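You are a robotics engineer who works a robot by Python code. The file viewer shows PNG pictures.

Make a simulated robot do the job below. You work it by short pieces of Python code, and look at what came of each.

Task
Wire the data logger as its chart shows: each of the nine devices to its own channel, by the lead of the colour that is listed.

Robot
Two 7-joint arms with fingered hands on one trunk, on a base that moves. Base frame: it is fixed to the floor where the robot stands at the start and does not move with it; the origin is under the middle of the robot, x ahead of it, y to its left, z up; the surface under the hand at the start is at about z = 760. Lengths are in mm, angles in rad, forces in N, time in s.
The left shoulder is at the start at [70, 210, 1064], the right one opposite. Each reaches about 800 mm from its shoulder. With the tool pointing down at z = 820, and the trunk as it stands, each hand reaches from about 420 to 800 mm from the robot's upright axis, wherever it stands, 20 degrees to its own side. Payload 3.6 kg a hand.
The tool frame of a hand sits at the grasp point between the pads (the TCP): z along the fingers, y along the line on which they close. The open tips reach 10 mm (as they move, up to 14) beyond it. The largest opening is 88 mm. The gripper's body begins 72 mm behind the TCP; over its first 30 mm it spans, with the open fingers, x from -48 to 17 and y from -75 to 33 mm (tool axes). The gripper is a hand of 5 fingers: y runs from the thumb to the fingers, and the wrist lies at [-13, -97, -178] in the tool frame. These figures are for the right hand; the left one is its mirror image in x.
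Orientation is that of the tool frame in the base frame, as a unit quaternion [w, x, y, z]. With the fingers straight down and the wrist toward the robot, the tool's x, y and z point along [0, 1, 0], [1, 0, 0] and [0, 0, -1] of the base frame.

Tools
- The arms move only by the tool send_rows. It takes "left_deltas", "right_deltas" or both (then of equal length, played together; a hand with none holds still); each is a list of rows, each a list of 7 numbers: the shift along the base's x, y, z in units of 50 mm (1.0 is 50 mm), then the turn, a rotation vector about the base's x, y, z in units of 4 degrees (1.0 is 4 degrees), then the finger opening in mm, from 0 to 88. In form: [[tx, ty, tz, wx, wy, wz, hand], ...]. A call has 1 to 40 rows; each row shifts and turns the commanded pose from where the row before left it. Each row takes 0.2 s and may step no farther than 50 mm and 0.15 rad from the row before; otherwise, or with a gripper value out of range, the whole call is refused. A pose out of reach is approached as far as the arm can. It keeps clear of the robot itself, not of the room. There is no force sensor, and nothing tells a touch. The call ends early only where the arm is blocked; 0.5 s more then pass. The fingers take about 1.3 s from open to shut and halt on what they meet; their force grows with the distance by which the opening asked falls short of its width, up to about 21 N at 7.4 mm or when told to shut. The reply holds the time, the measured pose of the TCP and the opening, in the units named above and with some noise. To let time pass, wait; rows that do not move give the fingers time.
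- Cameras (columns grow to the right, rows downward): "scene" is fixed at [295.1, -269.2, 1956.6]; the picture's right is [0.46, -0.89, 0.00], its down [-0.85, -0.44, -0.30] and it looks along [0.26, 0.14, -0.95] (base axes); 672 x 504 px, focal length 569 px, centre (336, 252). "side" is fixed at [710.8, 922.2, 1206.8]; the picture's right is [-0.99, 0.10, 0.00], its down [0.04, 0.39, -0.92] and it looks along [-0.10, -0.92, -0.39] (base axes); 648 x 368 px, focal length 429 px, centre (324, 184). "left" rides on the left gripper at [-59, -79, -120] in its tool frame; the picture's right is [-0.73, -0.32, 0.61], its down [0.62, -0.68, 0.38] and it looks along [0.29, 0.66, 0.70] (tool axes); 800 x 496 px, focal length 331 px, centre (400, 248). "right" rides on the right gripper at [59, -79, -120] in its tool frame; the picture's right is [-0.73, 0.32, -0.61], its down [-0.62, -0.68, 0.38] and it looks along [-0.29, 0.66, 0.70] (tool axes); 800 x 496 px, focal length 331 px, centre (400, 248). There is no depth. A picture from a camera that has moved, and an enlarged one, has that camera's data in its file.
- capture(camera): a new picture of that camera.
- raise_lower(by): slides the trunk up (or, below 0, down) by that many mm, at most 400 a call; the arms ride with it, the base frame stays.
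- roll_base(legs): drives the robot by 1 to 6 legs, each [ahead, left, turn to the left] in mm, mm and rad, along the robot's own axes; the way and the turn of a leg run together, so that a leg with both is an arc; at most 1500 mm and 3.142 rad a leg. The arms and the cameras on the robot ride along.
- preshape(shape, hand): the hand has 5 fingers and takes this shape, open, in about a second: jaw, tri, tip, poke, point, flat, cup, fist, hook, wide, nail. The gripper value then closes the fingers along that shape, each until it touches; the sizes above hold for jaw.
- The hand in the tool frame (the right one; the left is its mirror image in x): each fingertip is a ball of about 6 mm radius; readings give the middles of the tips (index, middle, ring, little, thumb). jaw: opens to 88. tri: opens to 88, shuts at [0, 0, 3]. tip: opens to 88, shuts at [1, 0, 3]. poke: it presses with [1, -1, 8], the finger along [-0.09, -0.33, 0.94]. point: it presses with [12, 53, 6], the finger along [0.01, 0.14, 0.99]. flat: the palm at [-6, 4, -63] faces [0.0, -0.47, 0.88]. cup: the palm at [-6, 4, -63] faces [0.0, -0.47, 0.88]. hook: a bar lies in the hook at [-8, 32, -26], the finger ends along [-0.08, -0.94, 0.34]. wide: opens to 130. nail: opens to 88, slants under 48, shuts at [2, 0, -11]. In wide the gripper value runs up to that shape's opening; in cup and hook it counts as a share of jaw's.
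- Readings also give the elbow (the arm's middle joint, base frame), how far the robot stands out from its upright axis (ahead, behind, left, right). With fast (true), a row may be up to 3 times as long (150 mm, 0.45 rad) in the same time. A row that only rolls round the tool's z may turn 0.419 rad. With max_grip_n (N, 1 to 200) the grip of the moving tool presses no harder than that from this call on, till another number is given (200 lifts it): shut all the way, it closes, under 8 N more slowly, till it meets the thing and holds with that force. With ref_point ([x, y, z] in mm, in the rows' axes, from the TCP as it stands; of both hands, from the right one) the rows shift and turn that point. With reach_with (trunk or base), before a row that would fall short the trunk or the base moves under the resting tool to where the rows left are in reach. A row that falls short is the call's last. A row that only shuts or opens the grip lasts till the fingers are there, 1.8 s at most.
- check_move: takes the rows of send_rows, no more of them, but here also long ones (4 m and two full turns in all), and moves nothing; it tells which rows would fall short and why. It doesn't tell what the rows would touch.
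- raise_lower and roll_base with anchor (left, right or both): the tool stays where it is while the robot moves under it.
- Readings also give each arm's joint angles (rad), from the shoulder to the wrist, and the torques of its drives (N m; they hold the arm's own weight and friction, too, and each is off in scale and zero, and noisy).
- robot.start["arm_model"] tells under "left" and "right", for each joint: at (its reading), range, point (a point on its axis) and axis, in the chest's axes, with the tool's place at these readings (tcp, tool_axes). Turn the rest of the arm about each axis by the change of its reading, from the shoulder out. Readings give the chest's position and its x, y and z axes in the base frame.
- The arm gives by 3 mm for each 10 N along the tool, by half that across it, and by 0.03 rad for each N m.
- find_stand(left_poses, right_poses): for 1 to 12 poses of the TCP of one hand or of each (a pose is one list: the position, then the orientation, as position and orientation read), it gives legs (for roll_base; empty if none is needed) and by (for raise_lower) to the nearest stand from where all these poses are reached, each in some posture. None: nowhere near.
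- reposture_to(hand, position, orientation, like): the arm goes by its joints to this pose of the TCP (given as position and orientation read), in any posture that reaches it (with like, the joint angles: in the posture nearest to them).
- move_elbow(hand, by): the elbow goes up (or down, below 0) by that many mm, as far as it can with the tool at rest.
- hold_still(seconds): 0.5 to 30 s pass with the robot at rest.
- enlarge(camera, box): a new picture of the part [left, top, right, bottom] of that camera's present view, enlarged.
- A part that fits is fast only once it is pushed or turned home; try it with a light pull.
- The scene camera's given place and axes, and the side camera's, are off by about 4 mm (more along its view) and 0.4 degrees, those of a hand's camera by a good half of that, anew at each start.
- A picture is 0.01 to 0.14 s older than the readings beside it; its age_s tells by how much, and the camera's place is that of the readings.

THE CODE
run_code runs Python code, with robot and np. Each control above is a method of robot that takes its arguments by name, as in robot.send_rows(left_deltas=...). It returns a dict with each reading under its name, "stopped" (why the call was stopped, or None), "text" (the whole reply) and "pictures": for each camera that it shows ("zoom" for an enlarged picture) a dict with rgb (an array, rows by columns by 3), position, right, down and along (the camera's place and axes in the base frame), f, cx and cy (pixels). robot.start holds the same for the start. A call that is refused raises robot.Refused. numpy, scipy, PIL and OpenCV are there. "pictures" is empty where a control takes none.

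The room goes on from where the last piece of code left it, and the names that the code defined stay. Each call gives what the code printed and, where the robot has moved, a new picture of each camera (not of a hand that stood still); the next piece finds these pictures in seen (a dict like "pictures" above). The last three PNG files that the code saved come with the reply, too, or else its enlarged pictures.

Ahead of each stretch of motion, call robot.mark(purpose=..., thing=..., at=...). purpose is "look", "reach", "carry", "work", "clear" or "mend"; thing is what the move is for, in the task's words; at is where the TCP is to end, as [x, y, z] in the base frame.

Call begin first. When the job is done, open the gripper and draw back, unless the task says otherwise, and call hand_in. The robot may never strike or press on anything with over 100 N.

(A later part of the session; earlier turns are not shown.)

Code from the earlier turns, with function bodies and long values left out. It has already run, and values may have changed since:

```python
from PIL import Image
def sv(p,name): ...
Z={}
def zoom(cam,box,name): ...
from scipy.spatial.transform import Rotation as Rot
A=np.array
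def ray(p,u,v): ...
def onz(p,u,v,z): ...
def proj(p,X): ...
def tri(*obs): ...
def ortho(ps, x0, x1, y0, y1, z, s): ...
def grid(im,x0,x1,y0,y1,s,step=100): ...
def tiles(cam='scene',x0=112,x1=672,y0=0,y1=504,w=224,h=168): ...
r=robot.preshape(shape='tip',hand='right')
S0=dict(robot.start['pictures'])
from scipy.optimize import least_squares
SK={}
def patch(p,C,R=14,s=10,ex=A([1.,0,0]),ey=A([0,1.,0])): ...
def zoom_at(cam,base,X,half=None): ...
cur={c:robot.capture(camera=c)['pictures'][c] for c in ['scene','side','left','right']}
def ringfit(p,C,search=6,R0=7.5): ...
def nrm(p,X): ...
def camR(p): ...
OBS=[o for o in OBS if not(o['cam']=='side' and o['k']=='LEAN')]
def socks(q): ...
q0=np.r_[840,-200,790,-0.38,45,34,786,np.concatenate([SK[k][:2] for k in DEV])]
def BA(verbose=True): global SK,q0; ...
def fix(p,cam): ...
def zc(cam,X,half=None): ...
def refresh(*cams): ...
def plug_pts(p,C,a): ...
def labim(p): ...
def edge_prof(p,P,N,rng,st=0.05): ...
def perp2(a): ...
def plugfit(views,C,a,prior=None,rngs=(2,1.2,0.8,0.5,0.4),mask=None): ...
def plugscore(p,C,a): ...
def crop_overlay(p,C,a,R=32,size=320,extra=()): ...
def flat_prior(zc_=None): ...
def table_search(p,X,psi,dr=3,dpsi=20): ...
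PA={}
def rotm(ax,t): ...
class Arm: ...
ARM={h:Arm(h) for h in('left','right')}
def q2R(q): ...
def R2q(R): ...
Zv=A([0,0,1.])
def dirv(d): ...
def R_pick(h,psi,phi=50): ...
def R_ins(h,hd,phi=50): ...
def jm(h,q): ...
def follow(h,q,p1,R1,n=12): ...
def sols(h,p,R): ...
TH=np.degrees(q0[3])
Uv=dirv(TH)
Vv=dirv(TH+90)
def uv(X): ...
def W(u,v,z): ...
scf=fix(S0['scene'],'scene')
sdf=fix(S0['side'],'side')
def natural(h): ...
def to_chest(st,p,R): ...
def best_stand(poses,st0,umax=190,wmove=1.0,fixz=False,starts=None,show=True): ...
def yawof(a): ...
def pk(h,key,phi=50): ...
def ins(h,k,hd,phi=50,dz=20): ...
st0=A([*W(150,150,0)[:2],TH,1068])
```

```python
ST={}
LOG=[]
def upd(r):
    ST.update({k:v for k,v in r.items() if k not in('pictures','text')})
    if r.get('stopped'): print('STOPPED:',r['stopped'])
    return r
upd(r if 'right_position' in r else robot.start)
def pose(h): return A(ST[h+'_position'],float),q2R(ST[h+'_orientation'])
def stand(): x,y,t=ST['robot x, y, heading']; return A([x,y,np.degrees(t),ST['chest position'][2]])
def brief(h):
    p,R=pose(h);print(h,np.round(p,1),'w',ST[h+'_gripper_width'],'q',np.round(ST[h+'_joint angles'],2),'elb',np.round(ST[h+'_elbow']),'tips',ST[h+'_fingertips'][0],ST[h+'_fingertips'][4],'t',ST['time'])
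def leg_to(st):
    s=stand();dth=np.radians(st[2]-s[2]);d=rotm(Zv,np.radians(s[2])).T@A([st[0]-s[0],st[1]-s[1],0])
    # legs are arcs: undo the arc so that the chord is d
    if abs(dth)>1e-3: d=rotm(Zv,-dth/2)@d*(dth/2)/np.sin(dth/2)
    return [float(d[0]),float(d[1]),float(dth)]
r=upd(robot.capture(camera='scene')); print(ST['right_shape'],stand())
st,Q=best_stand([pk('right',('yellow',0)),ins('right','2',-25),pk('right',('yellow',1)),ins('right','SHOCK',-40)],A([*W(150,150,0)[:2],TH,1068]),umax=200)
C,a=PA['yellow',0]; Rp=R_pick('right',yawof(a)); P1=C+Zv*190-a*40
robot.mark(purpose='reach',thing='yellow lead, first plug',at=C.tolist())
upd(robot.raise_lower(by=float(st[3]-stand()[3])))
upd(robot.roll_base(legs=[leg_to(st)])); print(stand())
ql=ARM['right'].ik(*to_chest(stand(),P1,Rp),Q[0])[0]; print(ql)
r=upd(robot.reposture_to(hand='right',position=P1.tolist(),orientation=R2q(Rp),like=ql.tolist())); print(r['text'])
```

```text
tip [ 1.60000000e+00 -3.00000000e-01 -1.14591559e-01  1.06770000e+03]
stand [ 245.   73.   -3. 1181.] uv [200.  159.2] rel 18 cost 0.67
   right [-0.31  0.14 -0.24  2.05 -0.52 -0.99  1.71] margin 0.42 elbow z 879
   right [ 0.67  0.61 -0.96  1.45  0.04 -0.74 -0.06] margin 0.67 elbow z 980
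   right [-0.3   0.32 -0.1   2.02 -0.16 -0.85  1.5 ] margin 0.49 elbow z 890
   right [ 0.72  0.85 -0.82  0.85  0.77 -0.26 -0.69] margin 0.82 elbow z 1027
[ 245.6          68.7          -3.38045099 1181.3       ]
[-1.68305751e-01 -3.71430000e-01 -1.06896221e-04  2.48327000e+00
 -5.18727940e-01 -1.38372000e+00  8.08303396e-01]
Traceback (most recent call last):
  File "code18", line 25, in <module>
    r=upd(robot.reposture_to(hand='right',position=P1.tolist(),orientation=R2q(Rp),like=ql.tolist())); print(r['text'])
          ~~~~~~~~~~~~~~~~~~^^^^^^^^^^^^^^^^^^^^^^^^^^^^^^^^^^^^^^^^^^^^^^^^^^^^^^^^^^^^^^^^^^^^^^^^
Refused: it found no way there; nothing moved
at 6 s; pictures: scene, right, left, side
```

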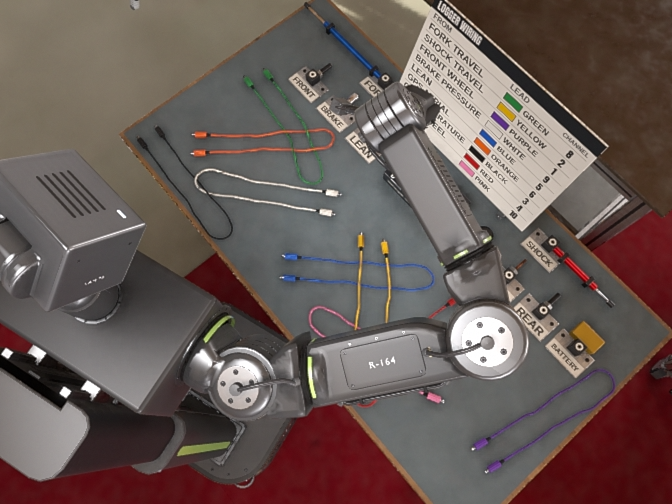

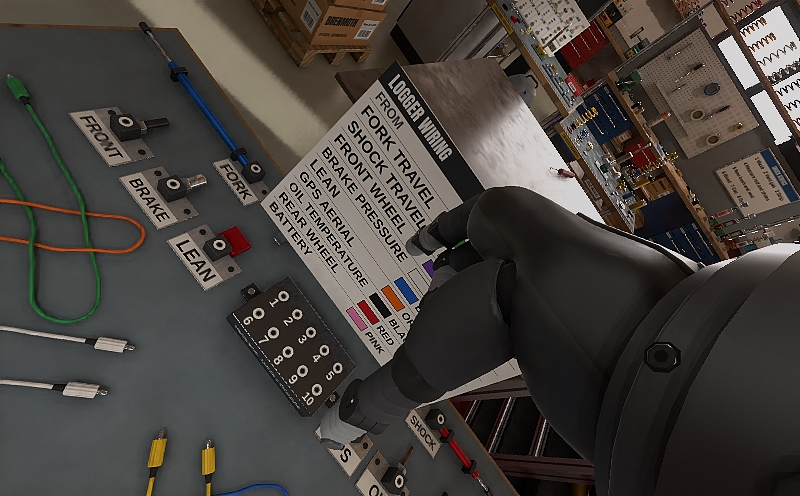

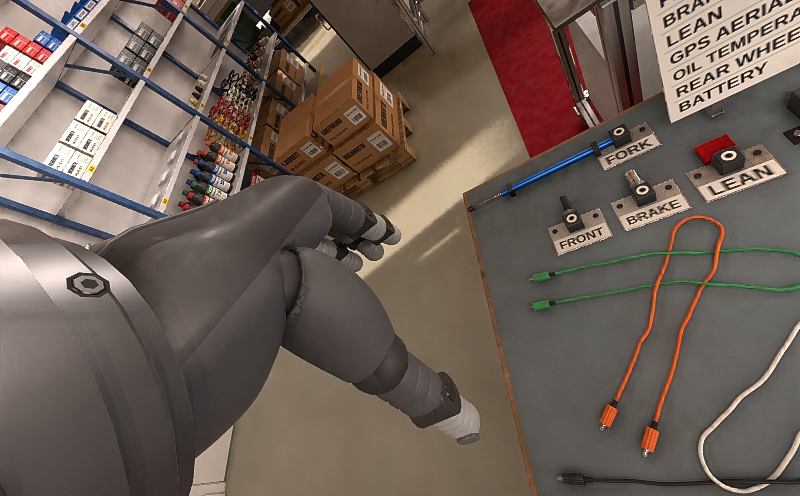

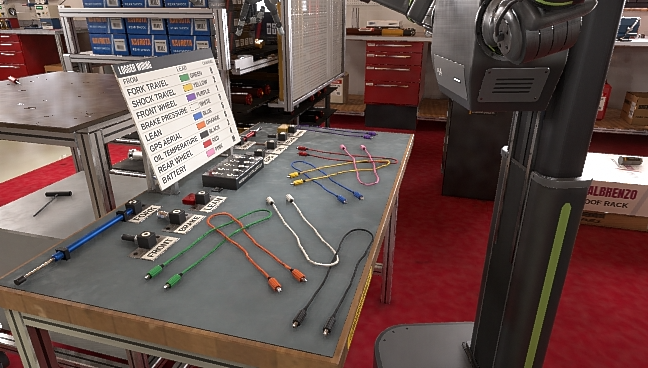

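```python
EP=[0]
def add_obs(cam,keys=None,show=False,search=4):
    refresh(cam); EP[0]+=1; pc=fix(cur[cam],cam); n=0; out=[]
    for k in keys or SK:
        d=SK[k]-pc['position']
        if d@pc['along']<30: continue
        u,v=proj(pc,SK[k]);h,w=pc['rgb'].shape[:2]
        if not(12<u<w-12 and 12<v<h-12): continue
        dist=np.linalg.norm(d)
        p=zc(cam,SK[k],half=max(w/12,pc['f']*26/(d@pc['along'])))
        try: X,rad,res,fr=ringfit(p,SK[k],search=search)
        except Exception as e: continue
        if res<0.13 and fr>0.8 and abs(rad-7.62)<0.2:
            dd=(X-p['position']);n_=A([dd@p['right'],dd@p['down']])/(dd@p['along'])
            OBS.append(dict(cam=cam,k=k,n=n_,pos=A(p['raw']['position']),R=camR(p['raw']),ep=EP[0]));out.append((k,np.round(X-SK[k],1)[:2].tolist()))
    print(cam,out)
add_obs('right');add_obs('left'); f,E,eps=BA(); print(np.round(E,2))
s=stand()
for dz,da,phi in[(120,0,50),(120,-40,50),(150,-40,40),(150,-60,30),(100,-20,40)]:
    P1=C+Zv*dz-a*da;R1=R_pick('right',yawof(a)+15,phi)
    q,e,P=ARM['right'].ik(*to_chest(s,P1,R1),Q[0]);print(dz,da,phi,np.round(q,2),round(e),round(jm('right',q).min(),2))
    qs=A(ST['right_joint angles']); tr=[ARM['right'].fk(qs+(q-qs)*t)[0] for t in np.linspace(0,1,9)]
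    print(np.round(A(tr)@rotm(Zv,np.radians(s[2])).T+[s[0],s[1],s[3]]).tolist())
```

```text
right [('1', [-1.4, 1.1]), ('2', [-1.4, 1.1]), ('3', [-1.4, 1.0]), ('4', [-1.4, 1.0]), ('5', [-1.4, 0.9]), ('6', [-1.5, 1.1]), ('7', [-1.5, 1.0]), ('8', [-1.5, 1.0]), ('9', [-1.5, 0.9]), ('10', [-1.5, 0.9]), ('FRONT', [-1.3, 1.7]), ('BRAKE', [-1.4, 1.5]), ('LEAN', [-1.4, 1.3]), ('FORK', [-1.1, 1.4]), ('OIL', [-1.5, 0.7]), ('SHOCK', [-1.3, 0.7])]
left [('FRONT', [0.6, 0.9]), ('BRAKE', [0.5, 0.8]), ('LEAN', [0.4, 0.8]), ('FORK', [0.6, 0.7])]
scene [-0.7   2.37  5.15  1.85  5.48 -1.44] [1.78 1.82 2.04 1.27 1.42 1.17]
side [-0.19  0.14 -2.03  3.87 -2.32 -1.75] [1.73 1.5  2.14 0.51 1.19 0.88]
left [ 0.94  0.02  0.07 -0.61  0.8  -2.78] [1.29 1.15 1.46 1.35 1.34 1.24]
right [ 0.3  -2.17 -1.05  1.77 -1.34 -4.76] [1.11 1.25 1.45 1.19 1.25 1.2 ]
logger [ 8.46907e+02 -2.15234e+02  7.93061e+02 -3.80000e-01  4.39670e+01
  3.39470e+01  7.86761e+02] [1.47 1.35 1.51 0.   0.09 0.06 1.52]
rms 0.22680179629800662 []
[[-0.01 -0.02  0.03  0.43 -0.41 -0.31]
 [ 0.02  0.02 -0.03 -0.53  0.54 -0.09]
 [ 0.01 -0.02 -0.5   0.12 -0.69 -0.75]
 [-0.01 -0.01  0.47  0.15  0.47  0.12]]
120 0 50 [-0.2   0.32 -0.18  2.4  -0.08 -1.29  1.38] 0 0.11
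[[749.0, -157.0, 1146.0], [716.0, -9.0, 1121.0], [670.0, 89.0, 1158.0], [660.0, 115.0, 1221.0], [695.0, 81.0, 1254.0], [747.0, 16.0, 1220.0], [774.0, -51.0, 1126.0], [751.0, -104.0, 1002.0], [673.0, -141.0, 884.0]]
120 -40 50 [-0.07  0.24 -0.23  2.29 -0.12 -1.31  1.35] 0 0.1
[[749.0, -157.0, 1146.0], [721.0, -8.0, 1126.0], [678.0, 92.0, 1166.0], [669.0, 122.0, 1232.0], [707.0, 90.0, 1268.0], [763.0, 26.0, 1238.0], [797.0, -40.0, 1142.0], [782.0, -91.0, 1012.0], [708.0, -123.0, 884.0]]
150 -40 40 [-0.11  0.3  -0.2   2.35 -0.06 -1.19  1.47] 0 0.16
[[749.0, -157.0, 1146.0], [717.0, -11.0, 1123.0], [673.0, 87.0, 1160.0], [661.0, 117.0, 1223.0], [694.0, 89.0, 1258.0], [746.0, 30.0, 1233.0], [779.0, -32.0, 1149.0], [769.0, -84.0, 1033.0], [708.0, -123.0, 914.0]]
150 -60 30 [-0.14  0.3  -0.2   2.27 -0.07 -0.95  1.59] 0 0.24
[[749.0, -157.0, 1146.0], [719.0, -17.0, 1119.0], [678.0, 80.0, 1147.0], [668.0, 116.0, 1200.0], [697.0, 98.0, 1232.0], [744.0, 48.0, 1211.0], [777.0, -10.0, 1138.0], [775.0, -66.0, 1032.0], [726.0, -114.0, 914.0]]
100 -20 40 [-0.26  0.34 -0.19  2.28 -0.1  -0.98  1.54] 0 0.23
[[749.0, -157.0, 1146.0], [719.0, -19.0, 1114.0], [680.0, 77.0, 1138.0], [672.0, 110.0, 1187.0], [704.0, 89.0, 1211.0], [750.0, 36.0, 1180.0], [776.0, -26.0, 1096.0], [759.0, -83.0, 982.0], [691.0, -132.0, 864.0]]
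at 6 s; pictures: 245_zoom.png, 246_zoom.png, 247_zoom.png
```

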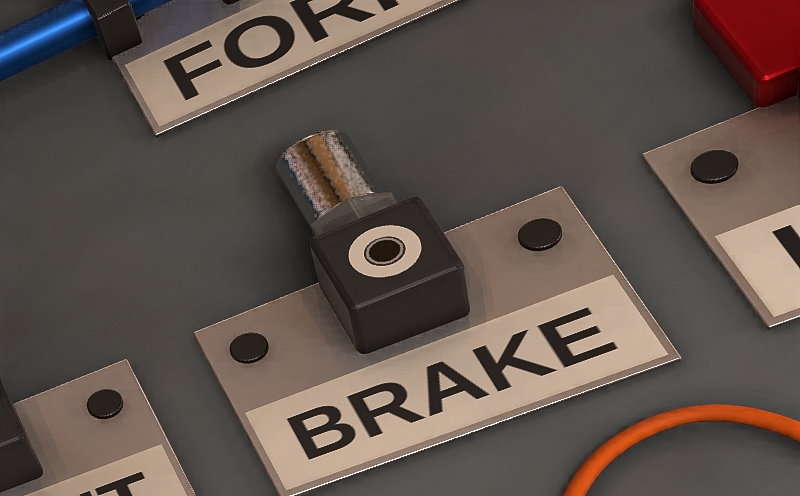

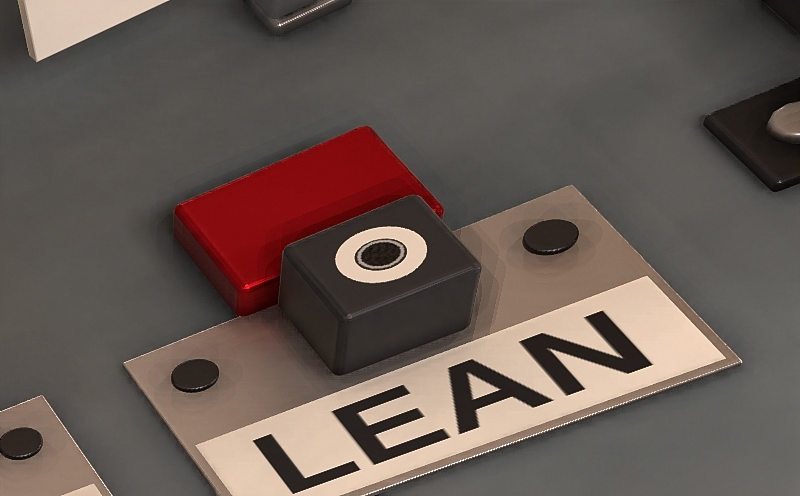

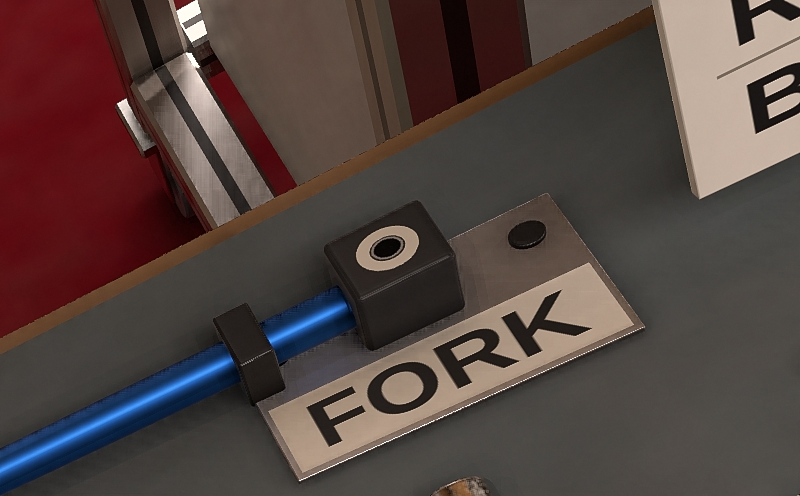

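```python
def dev_line(h,q):
    qs=A(ST[h+'_joint angles']); tr=A([ARM[h].fk(qs+(q-qs)*t)[0] for t in np.linspace(0,1,15)]); d=tr[-1]-tr[0]
    t=np.clip((tr-tr[0])@d/(d@d),0,1); return np.linalg.norm(tr-tr[0]-t[:,None]*d,axis=1).max()
cands=[]
for dz in(110,150):
  for off in([0,0],[30,0],[0,60],[30,80]):
    for dps in(0,20,40):
      for phi in(25,40):
        P1=C+A([*off,dz]);R1=R_pick('right',yawof(a)+dps,phi)
        q,e,P=ARM['right'].ik(*to_chest(s,P1,R1),A([0.3,0.6,-0.7,2.1,-0.1,-0.9,1.2]))
        if e<1: cands.append((dev_line('right',q),jm('right',q).min(),dz,off,dps,phi,P1,R1,q))
cands=[c for c in cands if c[1]>0.15]; cands.sort(key=lambda c:c[0])
for c in cands[:8]: print(round(c[0]),round(c[1],2),c[2:6],np.round(c[-1],2))
for c in cands[:8]:
    try:
        r=upd(robot.reposture_to(hand='right',position=c[6].tolist(),orientation=R2q(c[7]),like=c[8].tolist())); print('done',c[2:6]); break
    except robot.Refused as e: print(e)
brief('right')
```

```text
181 0.47 (110, [30, 0], 40, 25) [-0.12  0.95 -0.39  2.04  0.5  -0.25  1.6 ]
182 0.39 (110, [0, 0], 40, 25) [-0.27  0.96 -0.29  2.13  0.41 -0.24  1.66]
186 0.37 (150, [30, 0], 40, 25) [-0.12  0.98 -0.3   2.15  0.56 -0.35  1.6 ]
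187 0.28 (150, [0, 0], 40, 25) [-0.29  1.   -0.2   2.23  0.48 -0.33  1.67]
192 0.28 (110, [0, 0], 40, 40) [-0.18  0.98 -0.32  2.24  0.4  -0.6   1.58]
193 0.37 (110, [30, 0], 40, 40) [-0.04  0.94 -0.39  2.15  0.48 -0.62  1.51]
196 0.19 (150, [0, 0], 40, 40) [-0.16  1.03 -0.25  2.33  0.49 -0.69  1.59]
197 0.28 (150, [30, 0], 40, 40) [-0.01  0.98 -0.33  2.23  0.55 -0.72  1.52]
done (110, [30, 0], 40, 25)
right [ 702.7 -140.3  873. ] w 87.9 q [-0.13  0.96 -0.38  2.04  0.5  -0.23  1.61] elb [ 293. -386.  988.] tips [0.1, 49.5, 1.6] [0.8, -49.8, 0.6] t 10.0
at 10 s; pictures: scene, right, side
```

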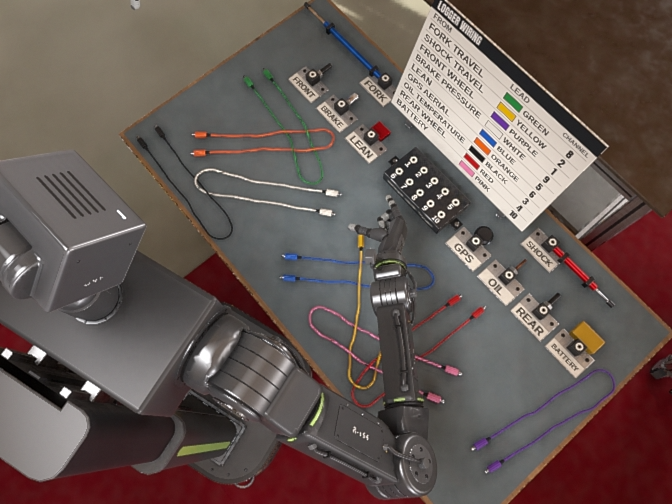

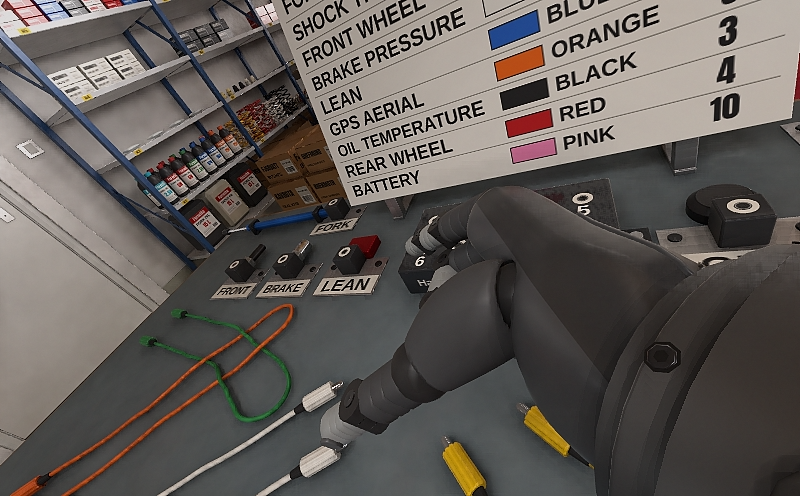

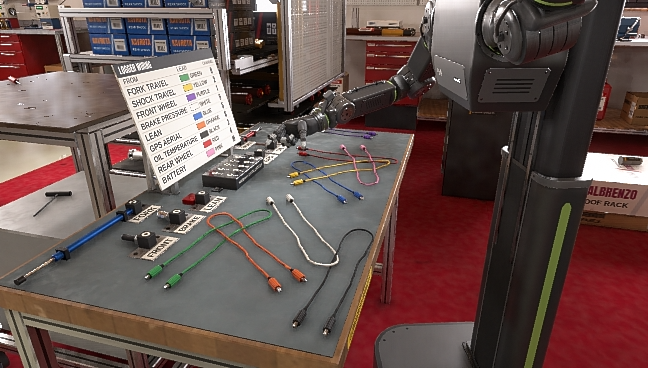

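```python
from scipy.interpolate import PchipInterpolator,CubicSpline
def tiny(): Image.fromarray(np.zeros((8,8,3),np.uint8)).save('t.png')
GW={'right':88.,'left':88.}
def make_rows(h,way,grip=None,vmax=40,wmax=0.125,start=None,ease=True,nmin=1,gspan=(0,0.7)):
    p0,R0=start or pose(h); Ps=[p0]+[A(w[0],float) for w in way]; Rs=[R0]+[w[1] for w in way]
    L=[max(np.linalg.norm(Ps[i+1]-Ps[i])/vmax,Rot.from_matrix(Rs[i+1]@Rs[i].T).magnitude()/wmax,1e-3) for i in range(len(way))]
    s=np.r_[0,np.cumsum(L)]; fp=PchipInterpolator(s,A(Ps)) if len(way)>1 else (lambda t:Ps[0]+(Ps[1]-Ps[0])*t/s[1])
    def fr(t):
        i=min(np.searchsorted(s,t,side='right')-1,len(way)-1); return Rot.from_rotvec(Rot.from_matrix(Rs[i+1]@Rs[i].T).as_rotvec()*(t-s[i])/L[i]).as_matrix()@Rs[i]
    n=max(nmin,int(np.ceil(s[-1]))+(2 if ease and s[-1]>1.5 else 0))
    while True:
        w=np.minimum(1,np.minimum(np.arange(n)+1,n-np.arange(n))/2.6) if ease else np.ones(n); ts=np.r_[0,np.cumsum(w)]/w.sum()*s[-1]
        rows=[];g0=GW[h];g1=g0 if grip is None else grip
        for i in range(n):
            dp=fp(ts[i+1])-fp(ts[i]);dw=Rot.from_matrix(fr(ts[i+1])@fr(ts[i]).T).as_rotvec()
            fg=np.clip(((i+1)/n-gspan[0])/(gspan[1]-gspan[0]),0,1)
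            rows.append([*(dp/50),*(dw/np.radians(4)),g0+(g1-g0)*fg])
        R_=A(rows)
        if np.linalg.norm(R_[:,:3],axis=1).max()<0.99 and np.linalg.norm(R_[:,3:6],axis=1).max()*np.radians(4)<0.148: return R_.tolist()
        n+=1
def chk(h,rows):
    return robot.check_move(**{h+'_deltas':rows})
def send(h,rows,**kw):
    for i in range(0,len(rows),40):
        r=upd(robot.send_rows(**{h+'_deltas':rows[i:i+40]},**kw)); GW[h]=rows[i:i+40][-1][6]
        if r.get('stopped'): break
    return r
add_obs('right'); f,E,eps=BA()
C,a=PA['yellow',0]; refresh()
vs=[zc(c,C) for c in('scene','side','right')]
C,a,inf=plugfit(vs,C+[1,1.5,1],a,flat_prior()); print(C,yawof(a),inf); PA['yellow',0]=(C,a)
Image.fromarray(np.hstack([crop_overlay(q,C,a) for q in vs])).save('a.png')
Rp=R_pick('right',yawof(a)); G=C-a*4-Rp[:,2]*3
rows=make_rows('right',[(G+Zv*28,Rp)],grip=30)
print(len(rows)); c=chk('right',rows); print(c['text'],c.keys())
```

```text
right [('5', [0.3, 0.1]), ('FRONT', [0.2, 0.8]), ('BRAKE', [0.3, 0.9]), ('LEAN', [0.2, 0.8]), ('FORK', [1.1, 0.9]), ('GPS', [-0.0, -0.3])]
scene [-0.32  1.92  6.16  1.43  4.59 -0.79] [1.63 1.62 1.73 1.23 1.27 0.96]
side [-0.5  -0.35 -0.26  4.12 -1.5  -1.47] [1.61 0.87 1.58 0.49 1.01 0.84]
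left [ 0.81  0.06 -0.14 -0.47  1.45 -2.2 ] [0.75 1.   1.16 1.27 1.31 1.15]
right [ 0.47 -2.53 -1.29  0.66 -2.21 -4.15] [0.55 0.63 1.18 0.86 1.   1.  ]
logger [ 8.45689e+02 -2.14681e+02  7.94030e+02 -3.80000e-01  4.38570e+01
  3.38870e+01  7.87761e+02] [1.32 0.59 0.66 0.   0.08 0.05 0.66]
rms 0.21396666567208314 []
[ 672.84635635 -139.2802321   766.05594569] 26.699250328682716 {'n': 301, 'med': 0.04, 'sd': array([0.1 , 0.06, 0.08, 0.19, 0.36])}
9
every row is in reach
right fingertips at the last pose, as now bent (base frame): [[691.0, -186.0, 796.0], [638.0, -154.0, 822.0], [624.0, -158.0, 819.0], [613.0, -162.0, 817.0], [646.0, -98.0, 796.0]] dict_keys(['stopped', 'text', 'every row is in reach', 'right fingertips at the last pose, as now bent (base frame)', 'pictures'])
at 10 s; pictures: scene, side, a.png
```

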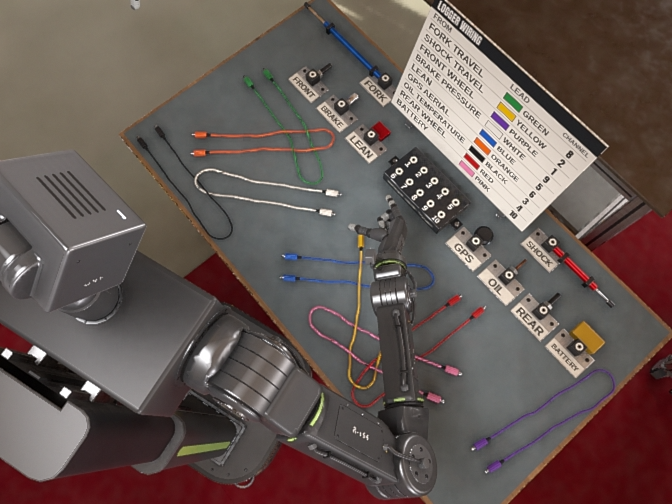

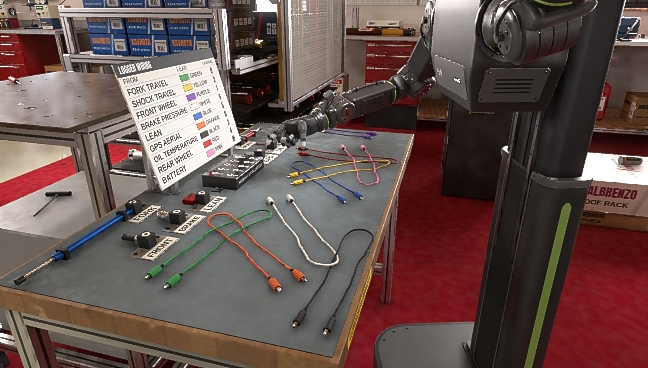

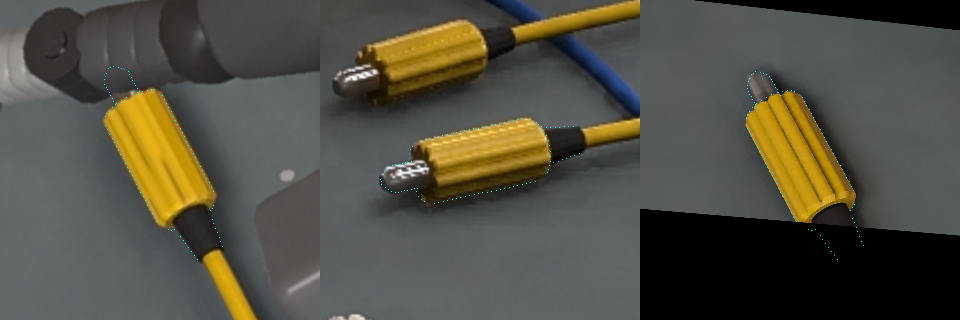

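```python
robot.mark(purpose='reach',thing='yellow lead, first plug',at=G.tolist())
r=send('right',rows); brief('right'); print(ST['right_fingertips']); 
p_,R_=pose('right'); print(p_-(G+Zv*28),np.degrees(Rot.from_matrix(R_@Rp.T).as_rotvec()))
refresh()
vs=[zc('right',C),zc('side',C+Zv*15)]
C2,a2,inf=plugfit(vs[:1],C,a,flat_prior(766.2)); print(C2,yawof(a2),inf)
sv(vs[0],'a.png');sv(vs[1],'b.png')
```

```text
right [ 667.9 -141.9  796.7] w 29.0 q [-0.3   0.22 -0.28  2.17 -0.48 -1.12  1.73] elb [ 235. -196.  884.] tips [0.8, 20.0, 3.9] [0.7, -21.8, 2.5] t 13.1
[[0.8, 20.0, 3.9], [-7.7, -4.7, -39.3], [-20.7, -6.0, -46.5], [-30.7, -7.3, -52.0], [0.7, -21.8, 2.5]]
[0.34986118 0.04386518 0.32539388] [ 0.25790917  0.02453892 -0.0185202 ]
[ 673.33118255 -139.44075414  766.19470853] 26.964768477967535 {'n': 76, 'med': 0.02, 'sd': array([0.23, 0.14, 0.3 , 0.78, 1.48])}
at 13 s; pictures: scene, right, side, a.png, b.png
```

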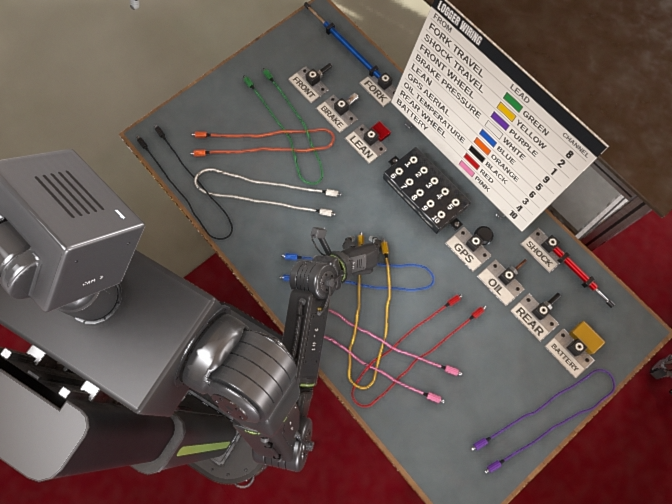

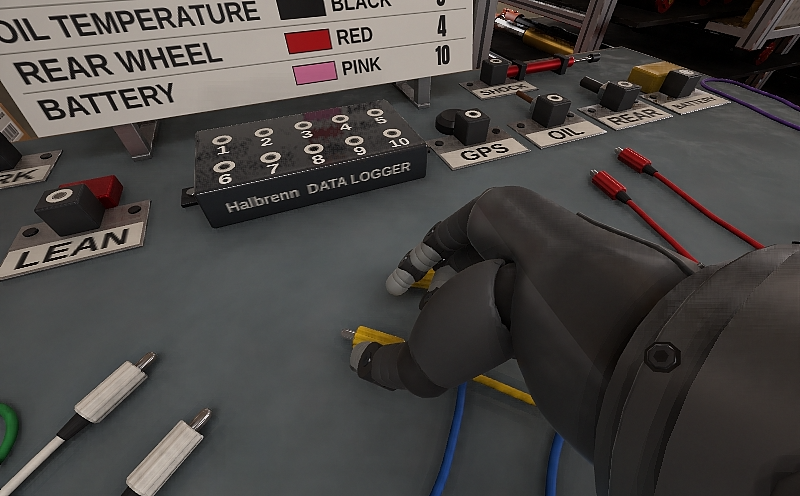

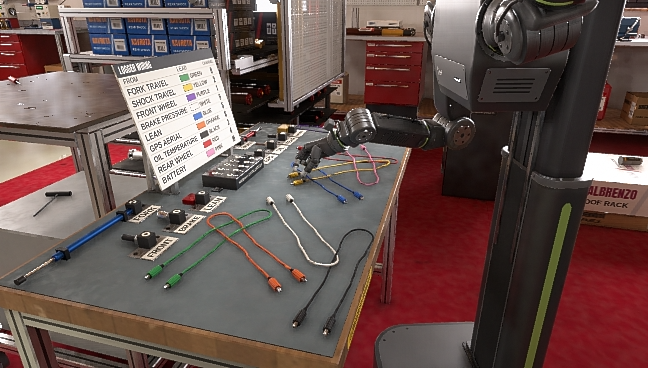

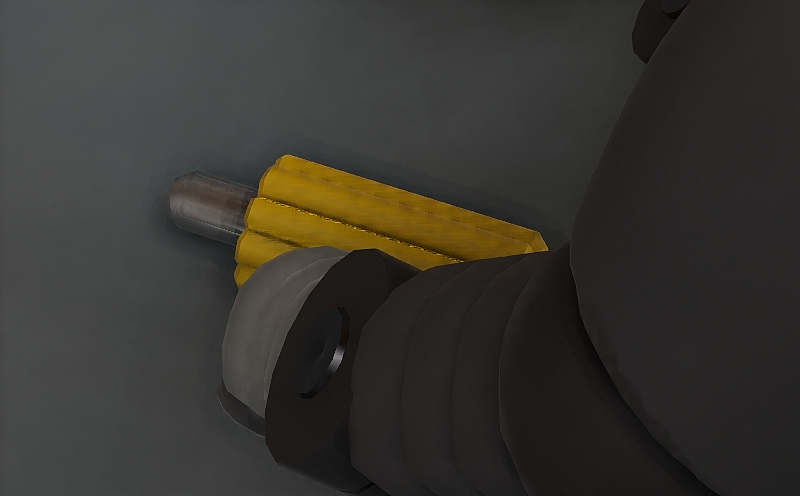

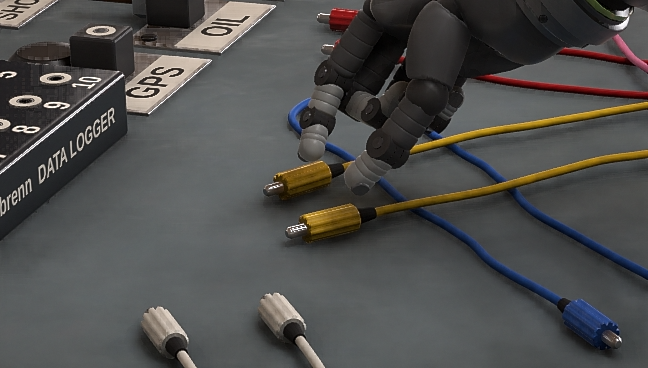

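```python
TIPC={'right':A([0.7,-0.8,3.2]),'left':A([-0.7,-0.8,3.2])}
def grasp_point(h,C,a,R,back=4,up=0.8): return C-a*back+Zv*up-R@TIPC[h]
def hold(h,g,n=1): return [[0,0,0,0,0,0,g]]*n
G=grasp_point('right',C2,a2*[1,1,0],Rp); print(G)
r=send('right',make_rows('right',[(G,Rp)],vmax=12)+hold('right',30)+hold('right',0)); brief('right'); print(pose('right')[0]-G)
refresh('right','side')
vs=[zc('right',C,half=75),zc('side',C)]
sv(vs[0],'a.png');sv(vs[1],'b.png')
```

```text
[ 667.80882413 -143.1343478   768.99609942]
right [ 667.8 -144.4  770. ] w 4.3 q [-0.32  0.21 -0.28  2.08 -0.53 -1.02  1.78] elb [ 232. -194.  882.] tips [1.3, 9.6, 3.7] [0.4, -10.1, 3.1] t 15.5
[-0.00882413 -1.2656522   1.00390058]
at 16 s; pictures: scene, right, side, a.png, b.png
```

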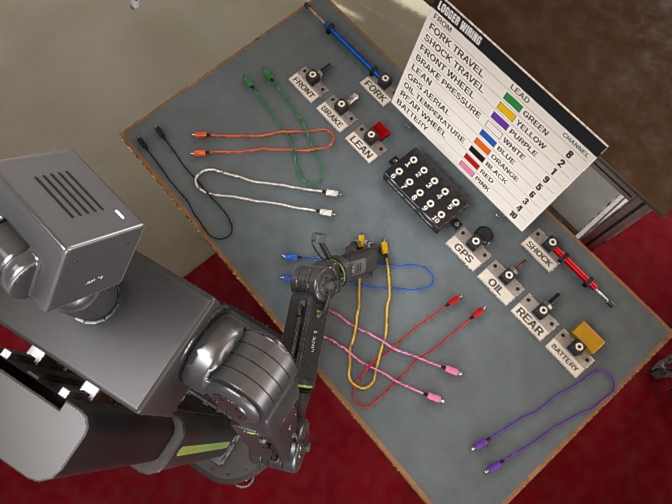

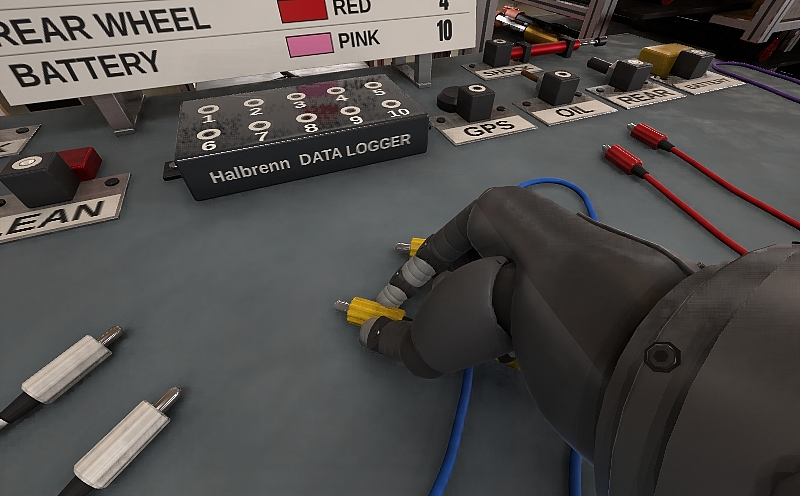

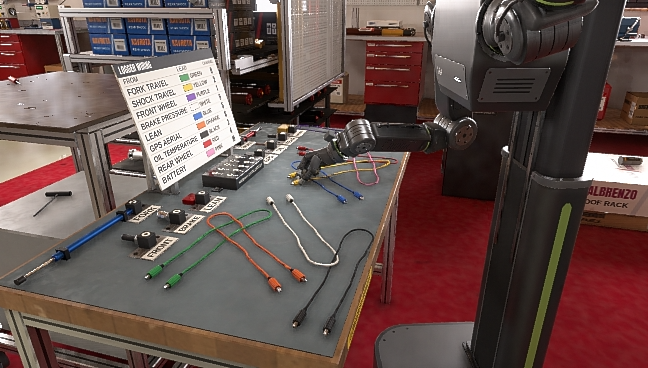

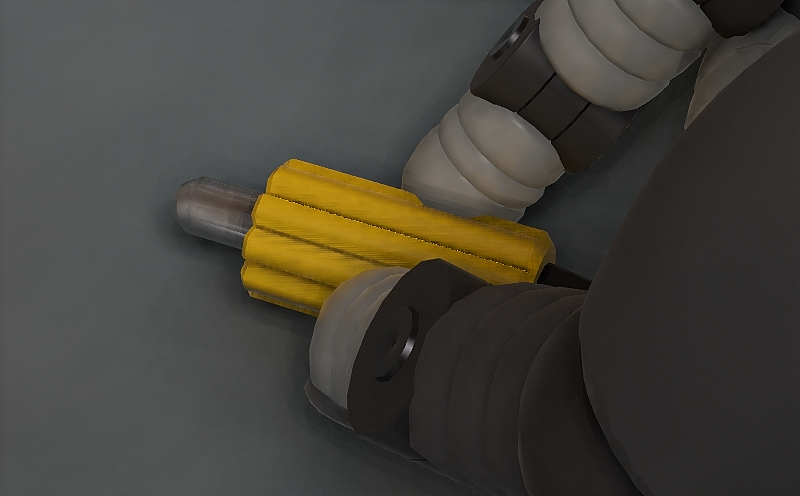

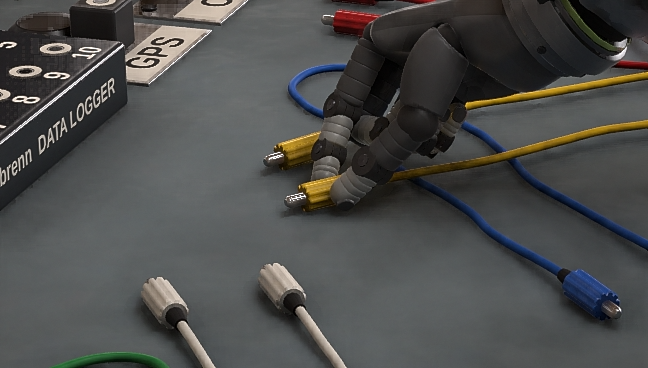

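```python
def to_tool(h,C,a): p,R=pose(h); return R.T@(C-p),R.T@a
def from_tool(h,c,a): p,R=pose(h); return p+R@c,R@a
def seg_dist(P,o,a_,b_):
    # distance between sight lines o->P and segment a_-b_, only in front of P
    T=a_+np.linspace(0,1,12)[:,None]*(b_-a_); v=P-o; L=np.linalg.norm(v,axis=1); v=v/L[:,None]
    t=np.minimum((T-o)@v.T,L[None,:]); return np.linalg.norm(o+t[...,None]*v[None]-T[:,None],axis=2).min(0)
def finger_mask(h,views):
    p,R=pose(h); F=A(ST[h+'_fingertips']); segs=[]
    for t,d in((F[0],A([0,14,-16.])),(F[4],A([0,-12,-18.]))): segs.append((p+R@t,p+R@(t+d)))
    def m(vi,P,K):
        o=views[vi]['position']; ok=np.ones(len(P),bool)
        for a_,b_ in segs: ok&=seg_dist(P,o,a_,b_)>7.6
        uv_=proj(views[vi],P);hh,ww=views[vi]['rgb'].shape[:2]
        ok&=(uv_[:,0]>3)&(uv_[:,0]<ww-3)&(uv_[:,1]>3)&(uv_[:,1]<hh-3)
        if views[vi]['cam']==h: ok&=K!=2
        return ok
    return m
def hand_search(h,p,c0,a0,dr=4,dang=12):
    # coarse search in the tool's x-z plane
    best=(-1,);pp,R=pose(h);m=finger_mask(h,[p])
    for an in np.radians(np.arange(-dang,dang+.1,3)):
        a_=rotm(A([0,1.,0]),an)@a0;n=np.cross(a_,[0,1.,0])
        for i in np.arange(-dr,dr+.1,0.8):
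            for j in np.arange(-dr,dr+.1,0.6):
                C_=pp+R@(c0+a_*i+n*j);aw=R@a_
                P,N,K=plug_pts(p,C_,aw); ok=((P-C_)@aw>3)
                ts,D,_,_=edge_prof(p,P[ok],N[ok],0.3,st=0.15); s_=np.minimum(D.max(1),60).mean()
                if s_>best[0]: best=(s_,C_,aw)
    return best[1:]
def hand_prior(h,sy=0.4,sa=0.06):
    p,R=pose(h);F=A(ST[h+'_fingertips']);M=p+R@(F[0]+F[4])/2;y=R@(F[0]-F[4]);y/=np.linalg.norm(y)
    def pr(C,a):
        d=M-C;d=d-(d@a)*a;return [d@y/sy,a@y/sa]
    return pr
def show(vs,C,a,name='a.png',size=400,R=30,extra=()):
    Image.fromarray(np.hstack([crop_overlay(q,C,a,size=size,R=R,extra=extra) for q in vs])).save(name)
h='right'
Cs,as_=hand_search(h,vs[0],*to_tool(h,C2,a2))
C3,a3,inf=plugfit(vs[:1],Cs,as_,hand_prior(h),rngs=(1,.7,.5,.3),mask=finger_mask(h,vs)); print(C3,a3,inf,to_tool(h,C3,a3))
C3,a3,inf=plugfit(vs,C3,a3,hand_prior(h),rngs=(1.2,1,.7,.5,.3),mask=finger_mask(h,vs)); print(C3,a3,inf,to_tool(h,C3,a3))
show(vs,C3,a3,size=500)
```

```text
[ 674.12468859 -140.85711314  764.88674674] [0.87784751 0.47758798 0.03596494] {'n': 60, 'med': 0.03, 'sd': array([0.46, 0.26, 0.67, 1.49, 2.62])} (array([ 2.27165847, -0.3454977 ,  8.56850577]), array([ 0.78906739, -0.03015686,  0.61356598]))
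[ 673.78769918 -140.63562098  765.77208167] [0.8791233  0.47621611 0.01898522] {'n': 130, 'med': 0.05, 'sd': array([0.16, 0.2 , 0.18, 0.85, 0.8 ])} (array([ 2.68756903, -0.6890154 ,  7.75890551]), array([ 0.77855717, -0.02847472,  0.62692737]))
at 16 s; pictures: a.png
```

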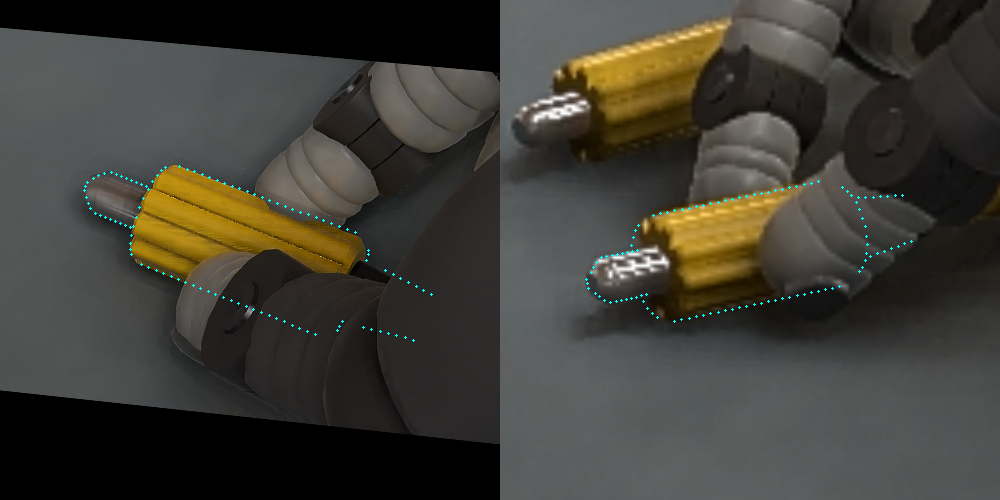

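```python
INH={}
def align(u,v):
    w=np.cross(u,v);s=np.linalg.norm(w); return np.eye(3) if s<1e-9 else rotm(w/s,np.arctan2(s,u@v))
def ins_pose(h,S,hd=None,gap=10,R0=None):
    c,a=INH[h]
    if R0 is None: R0=R_ins(h,TH+hd,np.degrees(np.arctan2(abs(a[0]),a[2])))
    R=align(R0@a,-Zv)@R0
    return S+Zv*gap-R@(c+22*a),R
def slerp(R0,R1,t): return Rot.from_rotvec(Rot.from_matrix(R1@R0.T).as_rotvec()*t).as_matrix()@R0
def ok_rows(h,rows,quiet=False):
    c=chk(h,rows[:40]); t=c['text']; good='every row is in reach' in t
    if not good and not quiet: print(t)
    return good
INH[h]=to_tool(h,C3,a3)
p0,R0=pose(h); p1,R1=ins_pose(h,SK['2'],-25,gap=10)
way=[(p0+Zv*35+(p1-p0)*[.05,.05,0],slerp(R0,R1,0.05)),((p0*0.35+p1*0.65)*[1,1,0]+Zv*870,slerp(R0,R1,0.8)),(p1+Zv*18,R1),(p1,R1)]
rows=make_rows(h,way,vmax=30); print(len(rows))
if ok_rows(h,rows):
    robot.mark(purpose='carry',thing='yellow plug to channel 2',at=p1.tolist())
    send(h,rows); brief(h); print(pose(h)[0]-p1)
    refresh(); Cc,ac=from_tool(h,*INH[h])
    vs=[zc(h,Cc-Zv*12,half=85),zc('side',Cc),zc('scene',Cc)]
    sv(vs[0],'a.png');sv(vs[1],'b.png');sv(vs[2],'c.png')
```

```text
21
right [ 875.9 -186.5  832. ] w 0.0 q [ 0.66  0.64 -0.96  1.55 -0.   -0.79 -0.01] elb [ 464. -316.  982.] tips [1.6, 4.3, 4.0] [-0.1, -4.4, 3.0] t 21.8
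[-0.1060039   1.33578032 -1.00614419]
at 22 s; pictures: scene, right, side, a.png, b.png, c.png
```

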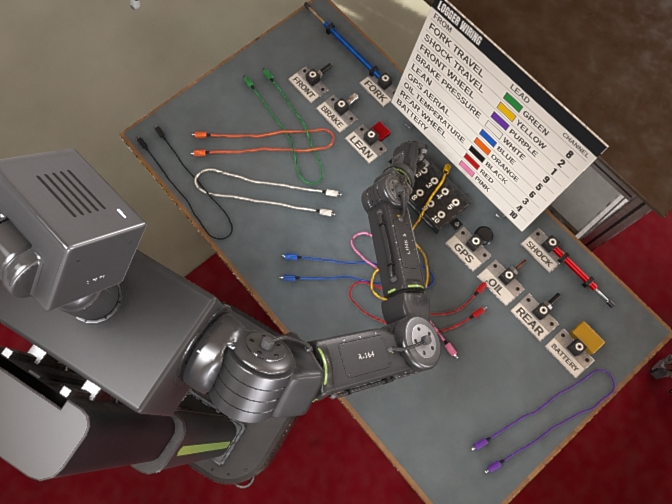

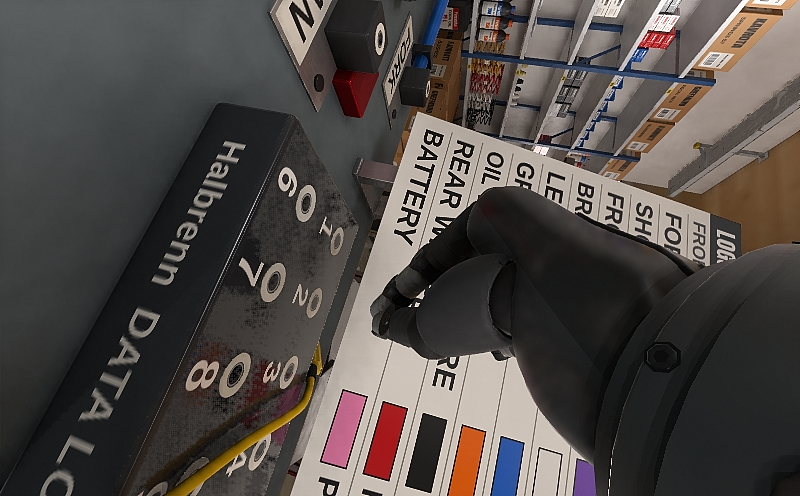

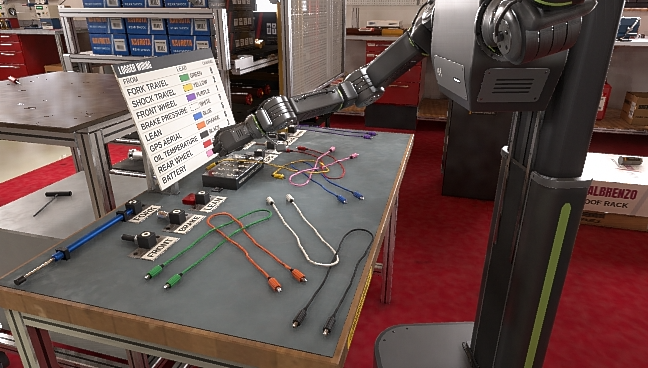

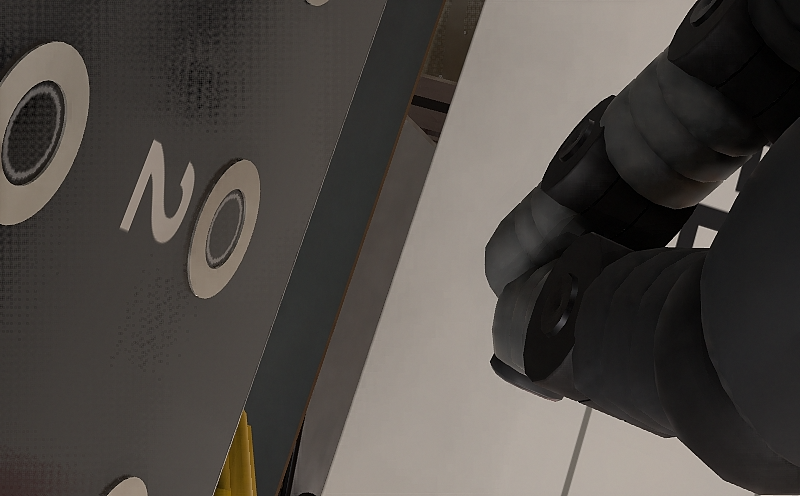

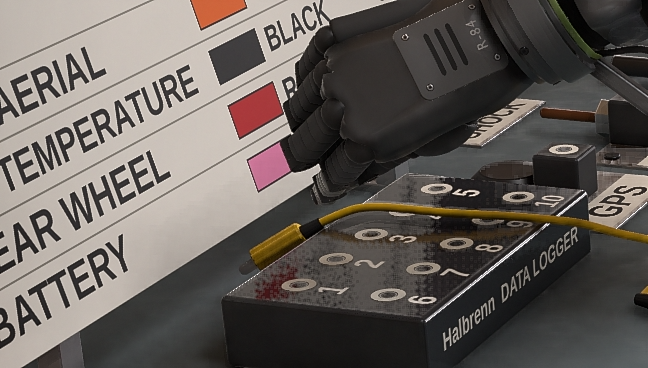

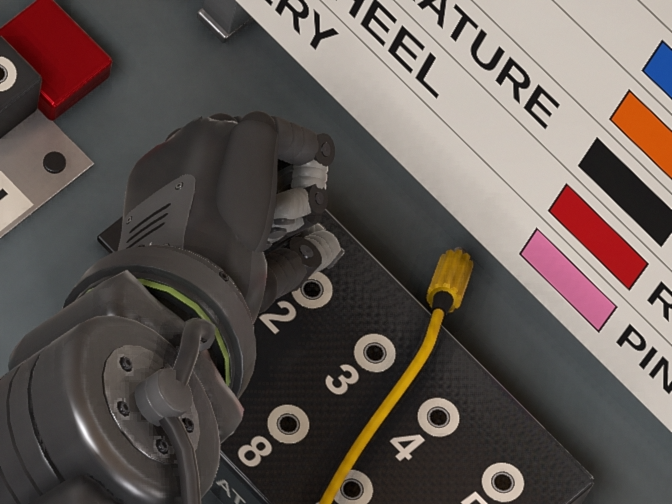

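```python
zoom('scene',[330,200,500,380],'a'); zoom('side',[240,125,380,210],'b')
print(ST['right_fingertips'])
Cy=onz(fix(Z['a']|{},'scene'),0,0,0)
X,e=tri((vs[1],275,247),(vs[2],452,276)); X2,e2=tri((vs[1],312,227),(vs[2],441,301)); print(uv(X),e,uv(X2),e2)
a_=(X-X2)/np.linalg.norm(X-X2); Cy,ay,inf=plugfit(vs[1:],X,a_,None,rngs=(2,2,1.2,.8,.5)); print(uv(Cy),yawof(ay)-TH,np.degrees(np.arcsin(ay[2])),inf); show(vs[1:],Cy,ay,'c.png',size=300)
```

```text
[[1.6, 4.3, 4.0], [-7.2, -3.5, -39.4], [-21.3, -6.5, -47.5], [-29.7, -6.9, -52.8], [-0.1, -4.4, 3.0]]
[934.7 121.7 784.5] [0.03, 0.03] [919.1 114.5 794.1] [0.82, 0.82]
[932.7 120.9 784.5] 27.273794770191795 -29.34949115102962 {'n': 192, 'med': 0.05, 'sd': array([0.15, 0.07, 0.13, 0.32, 0.36])}
at 22 s; pictures: a.png, b.png, c.png
```

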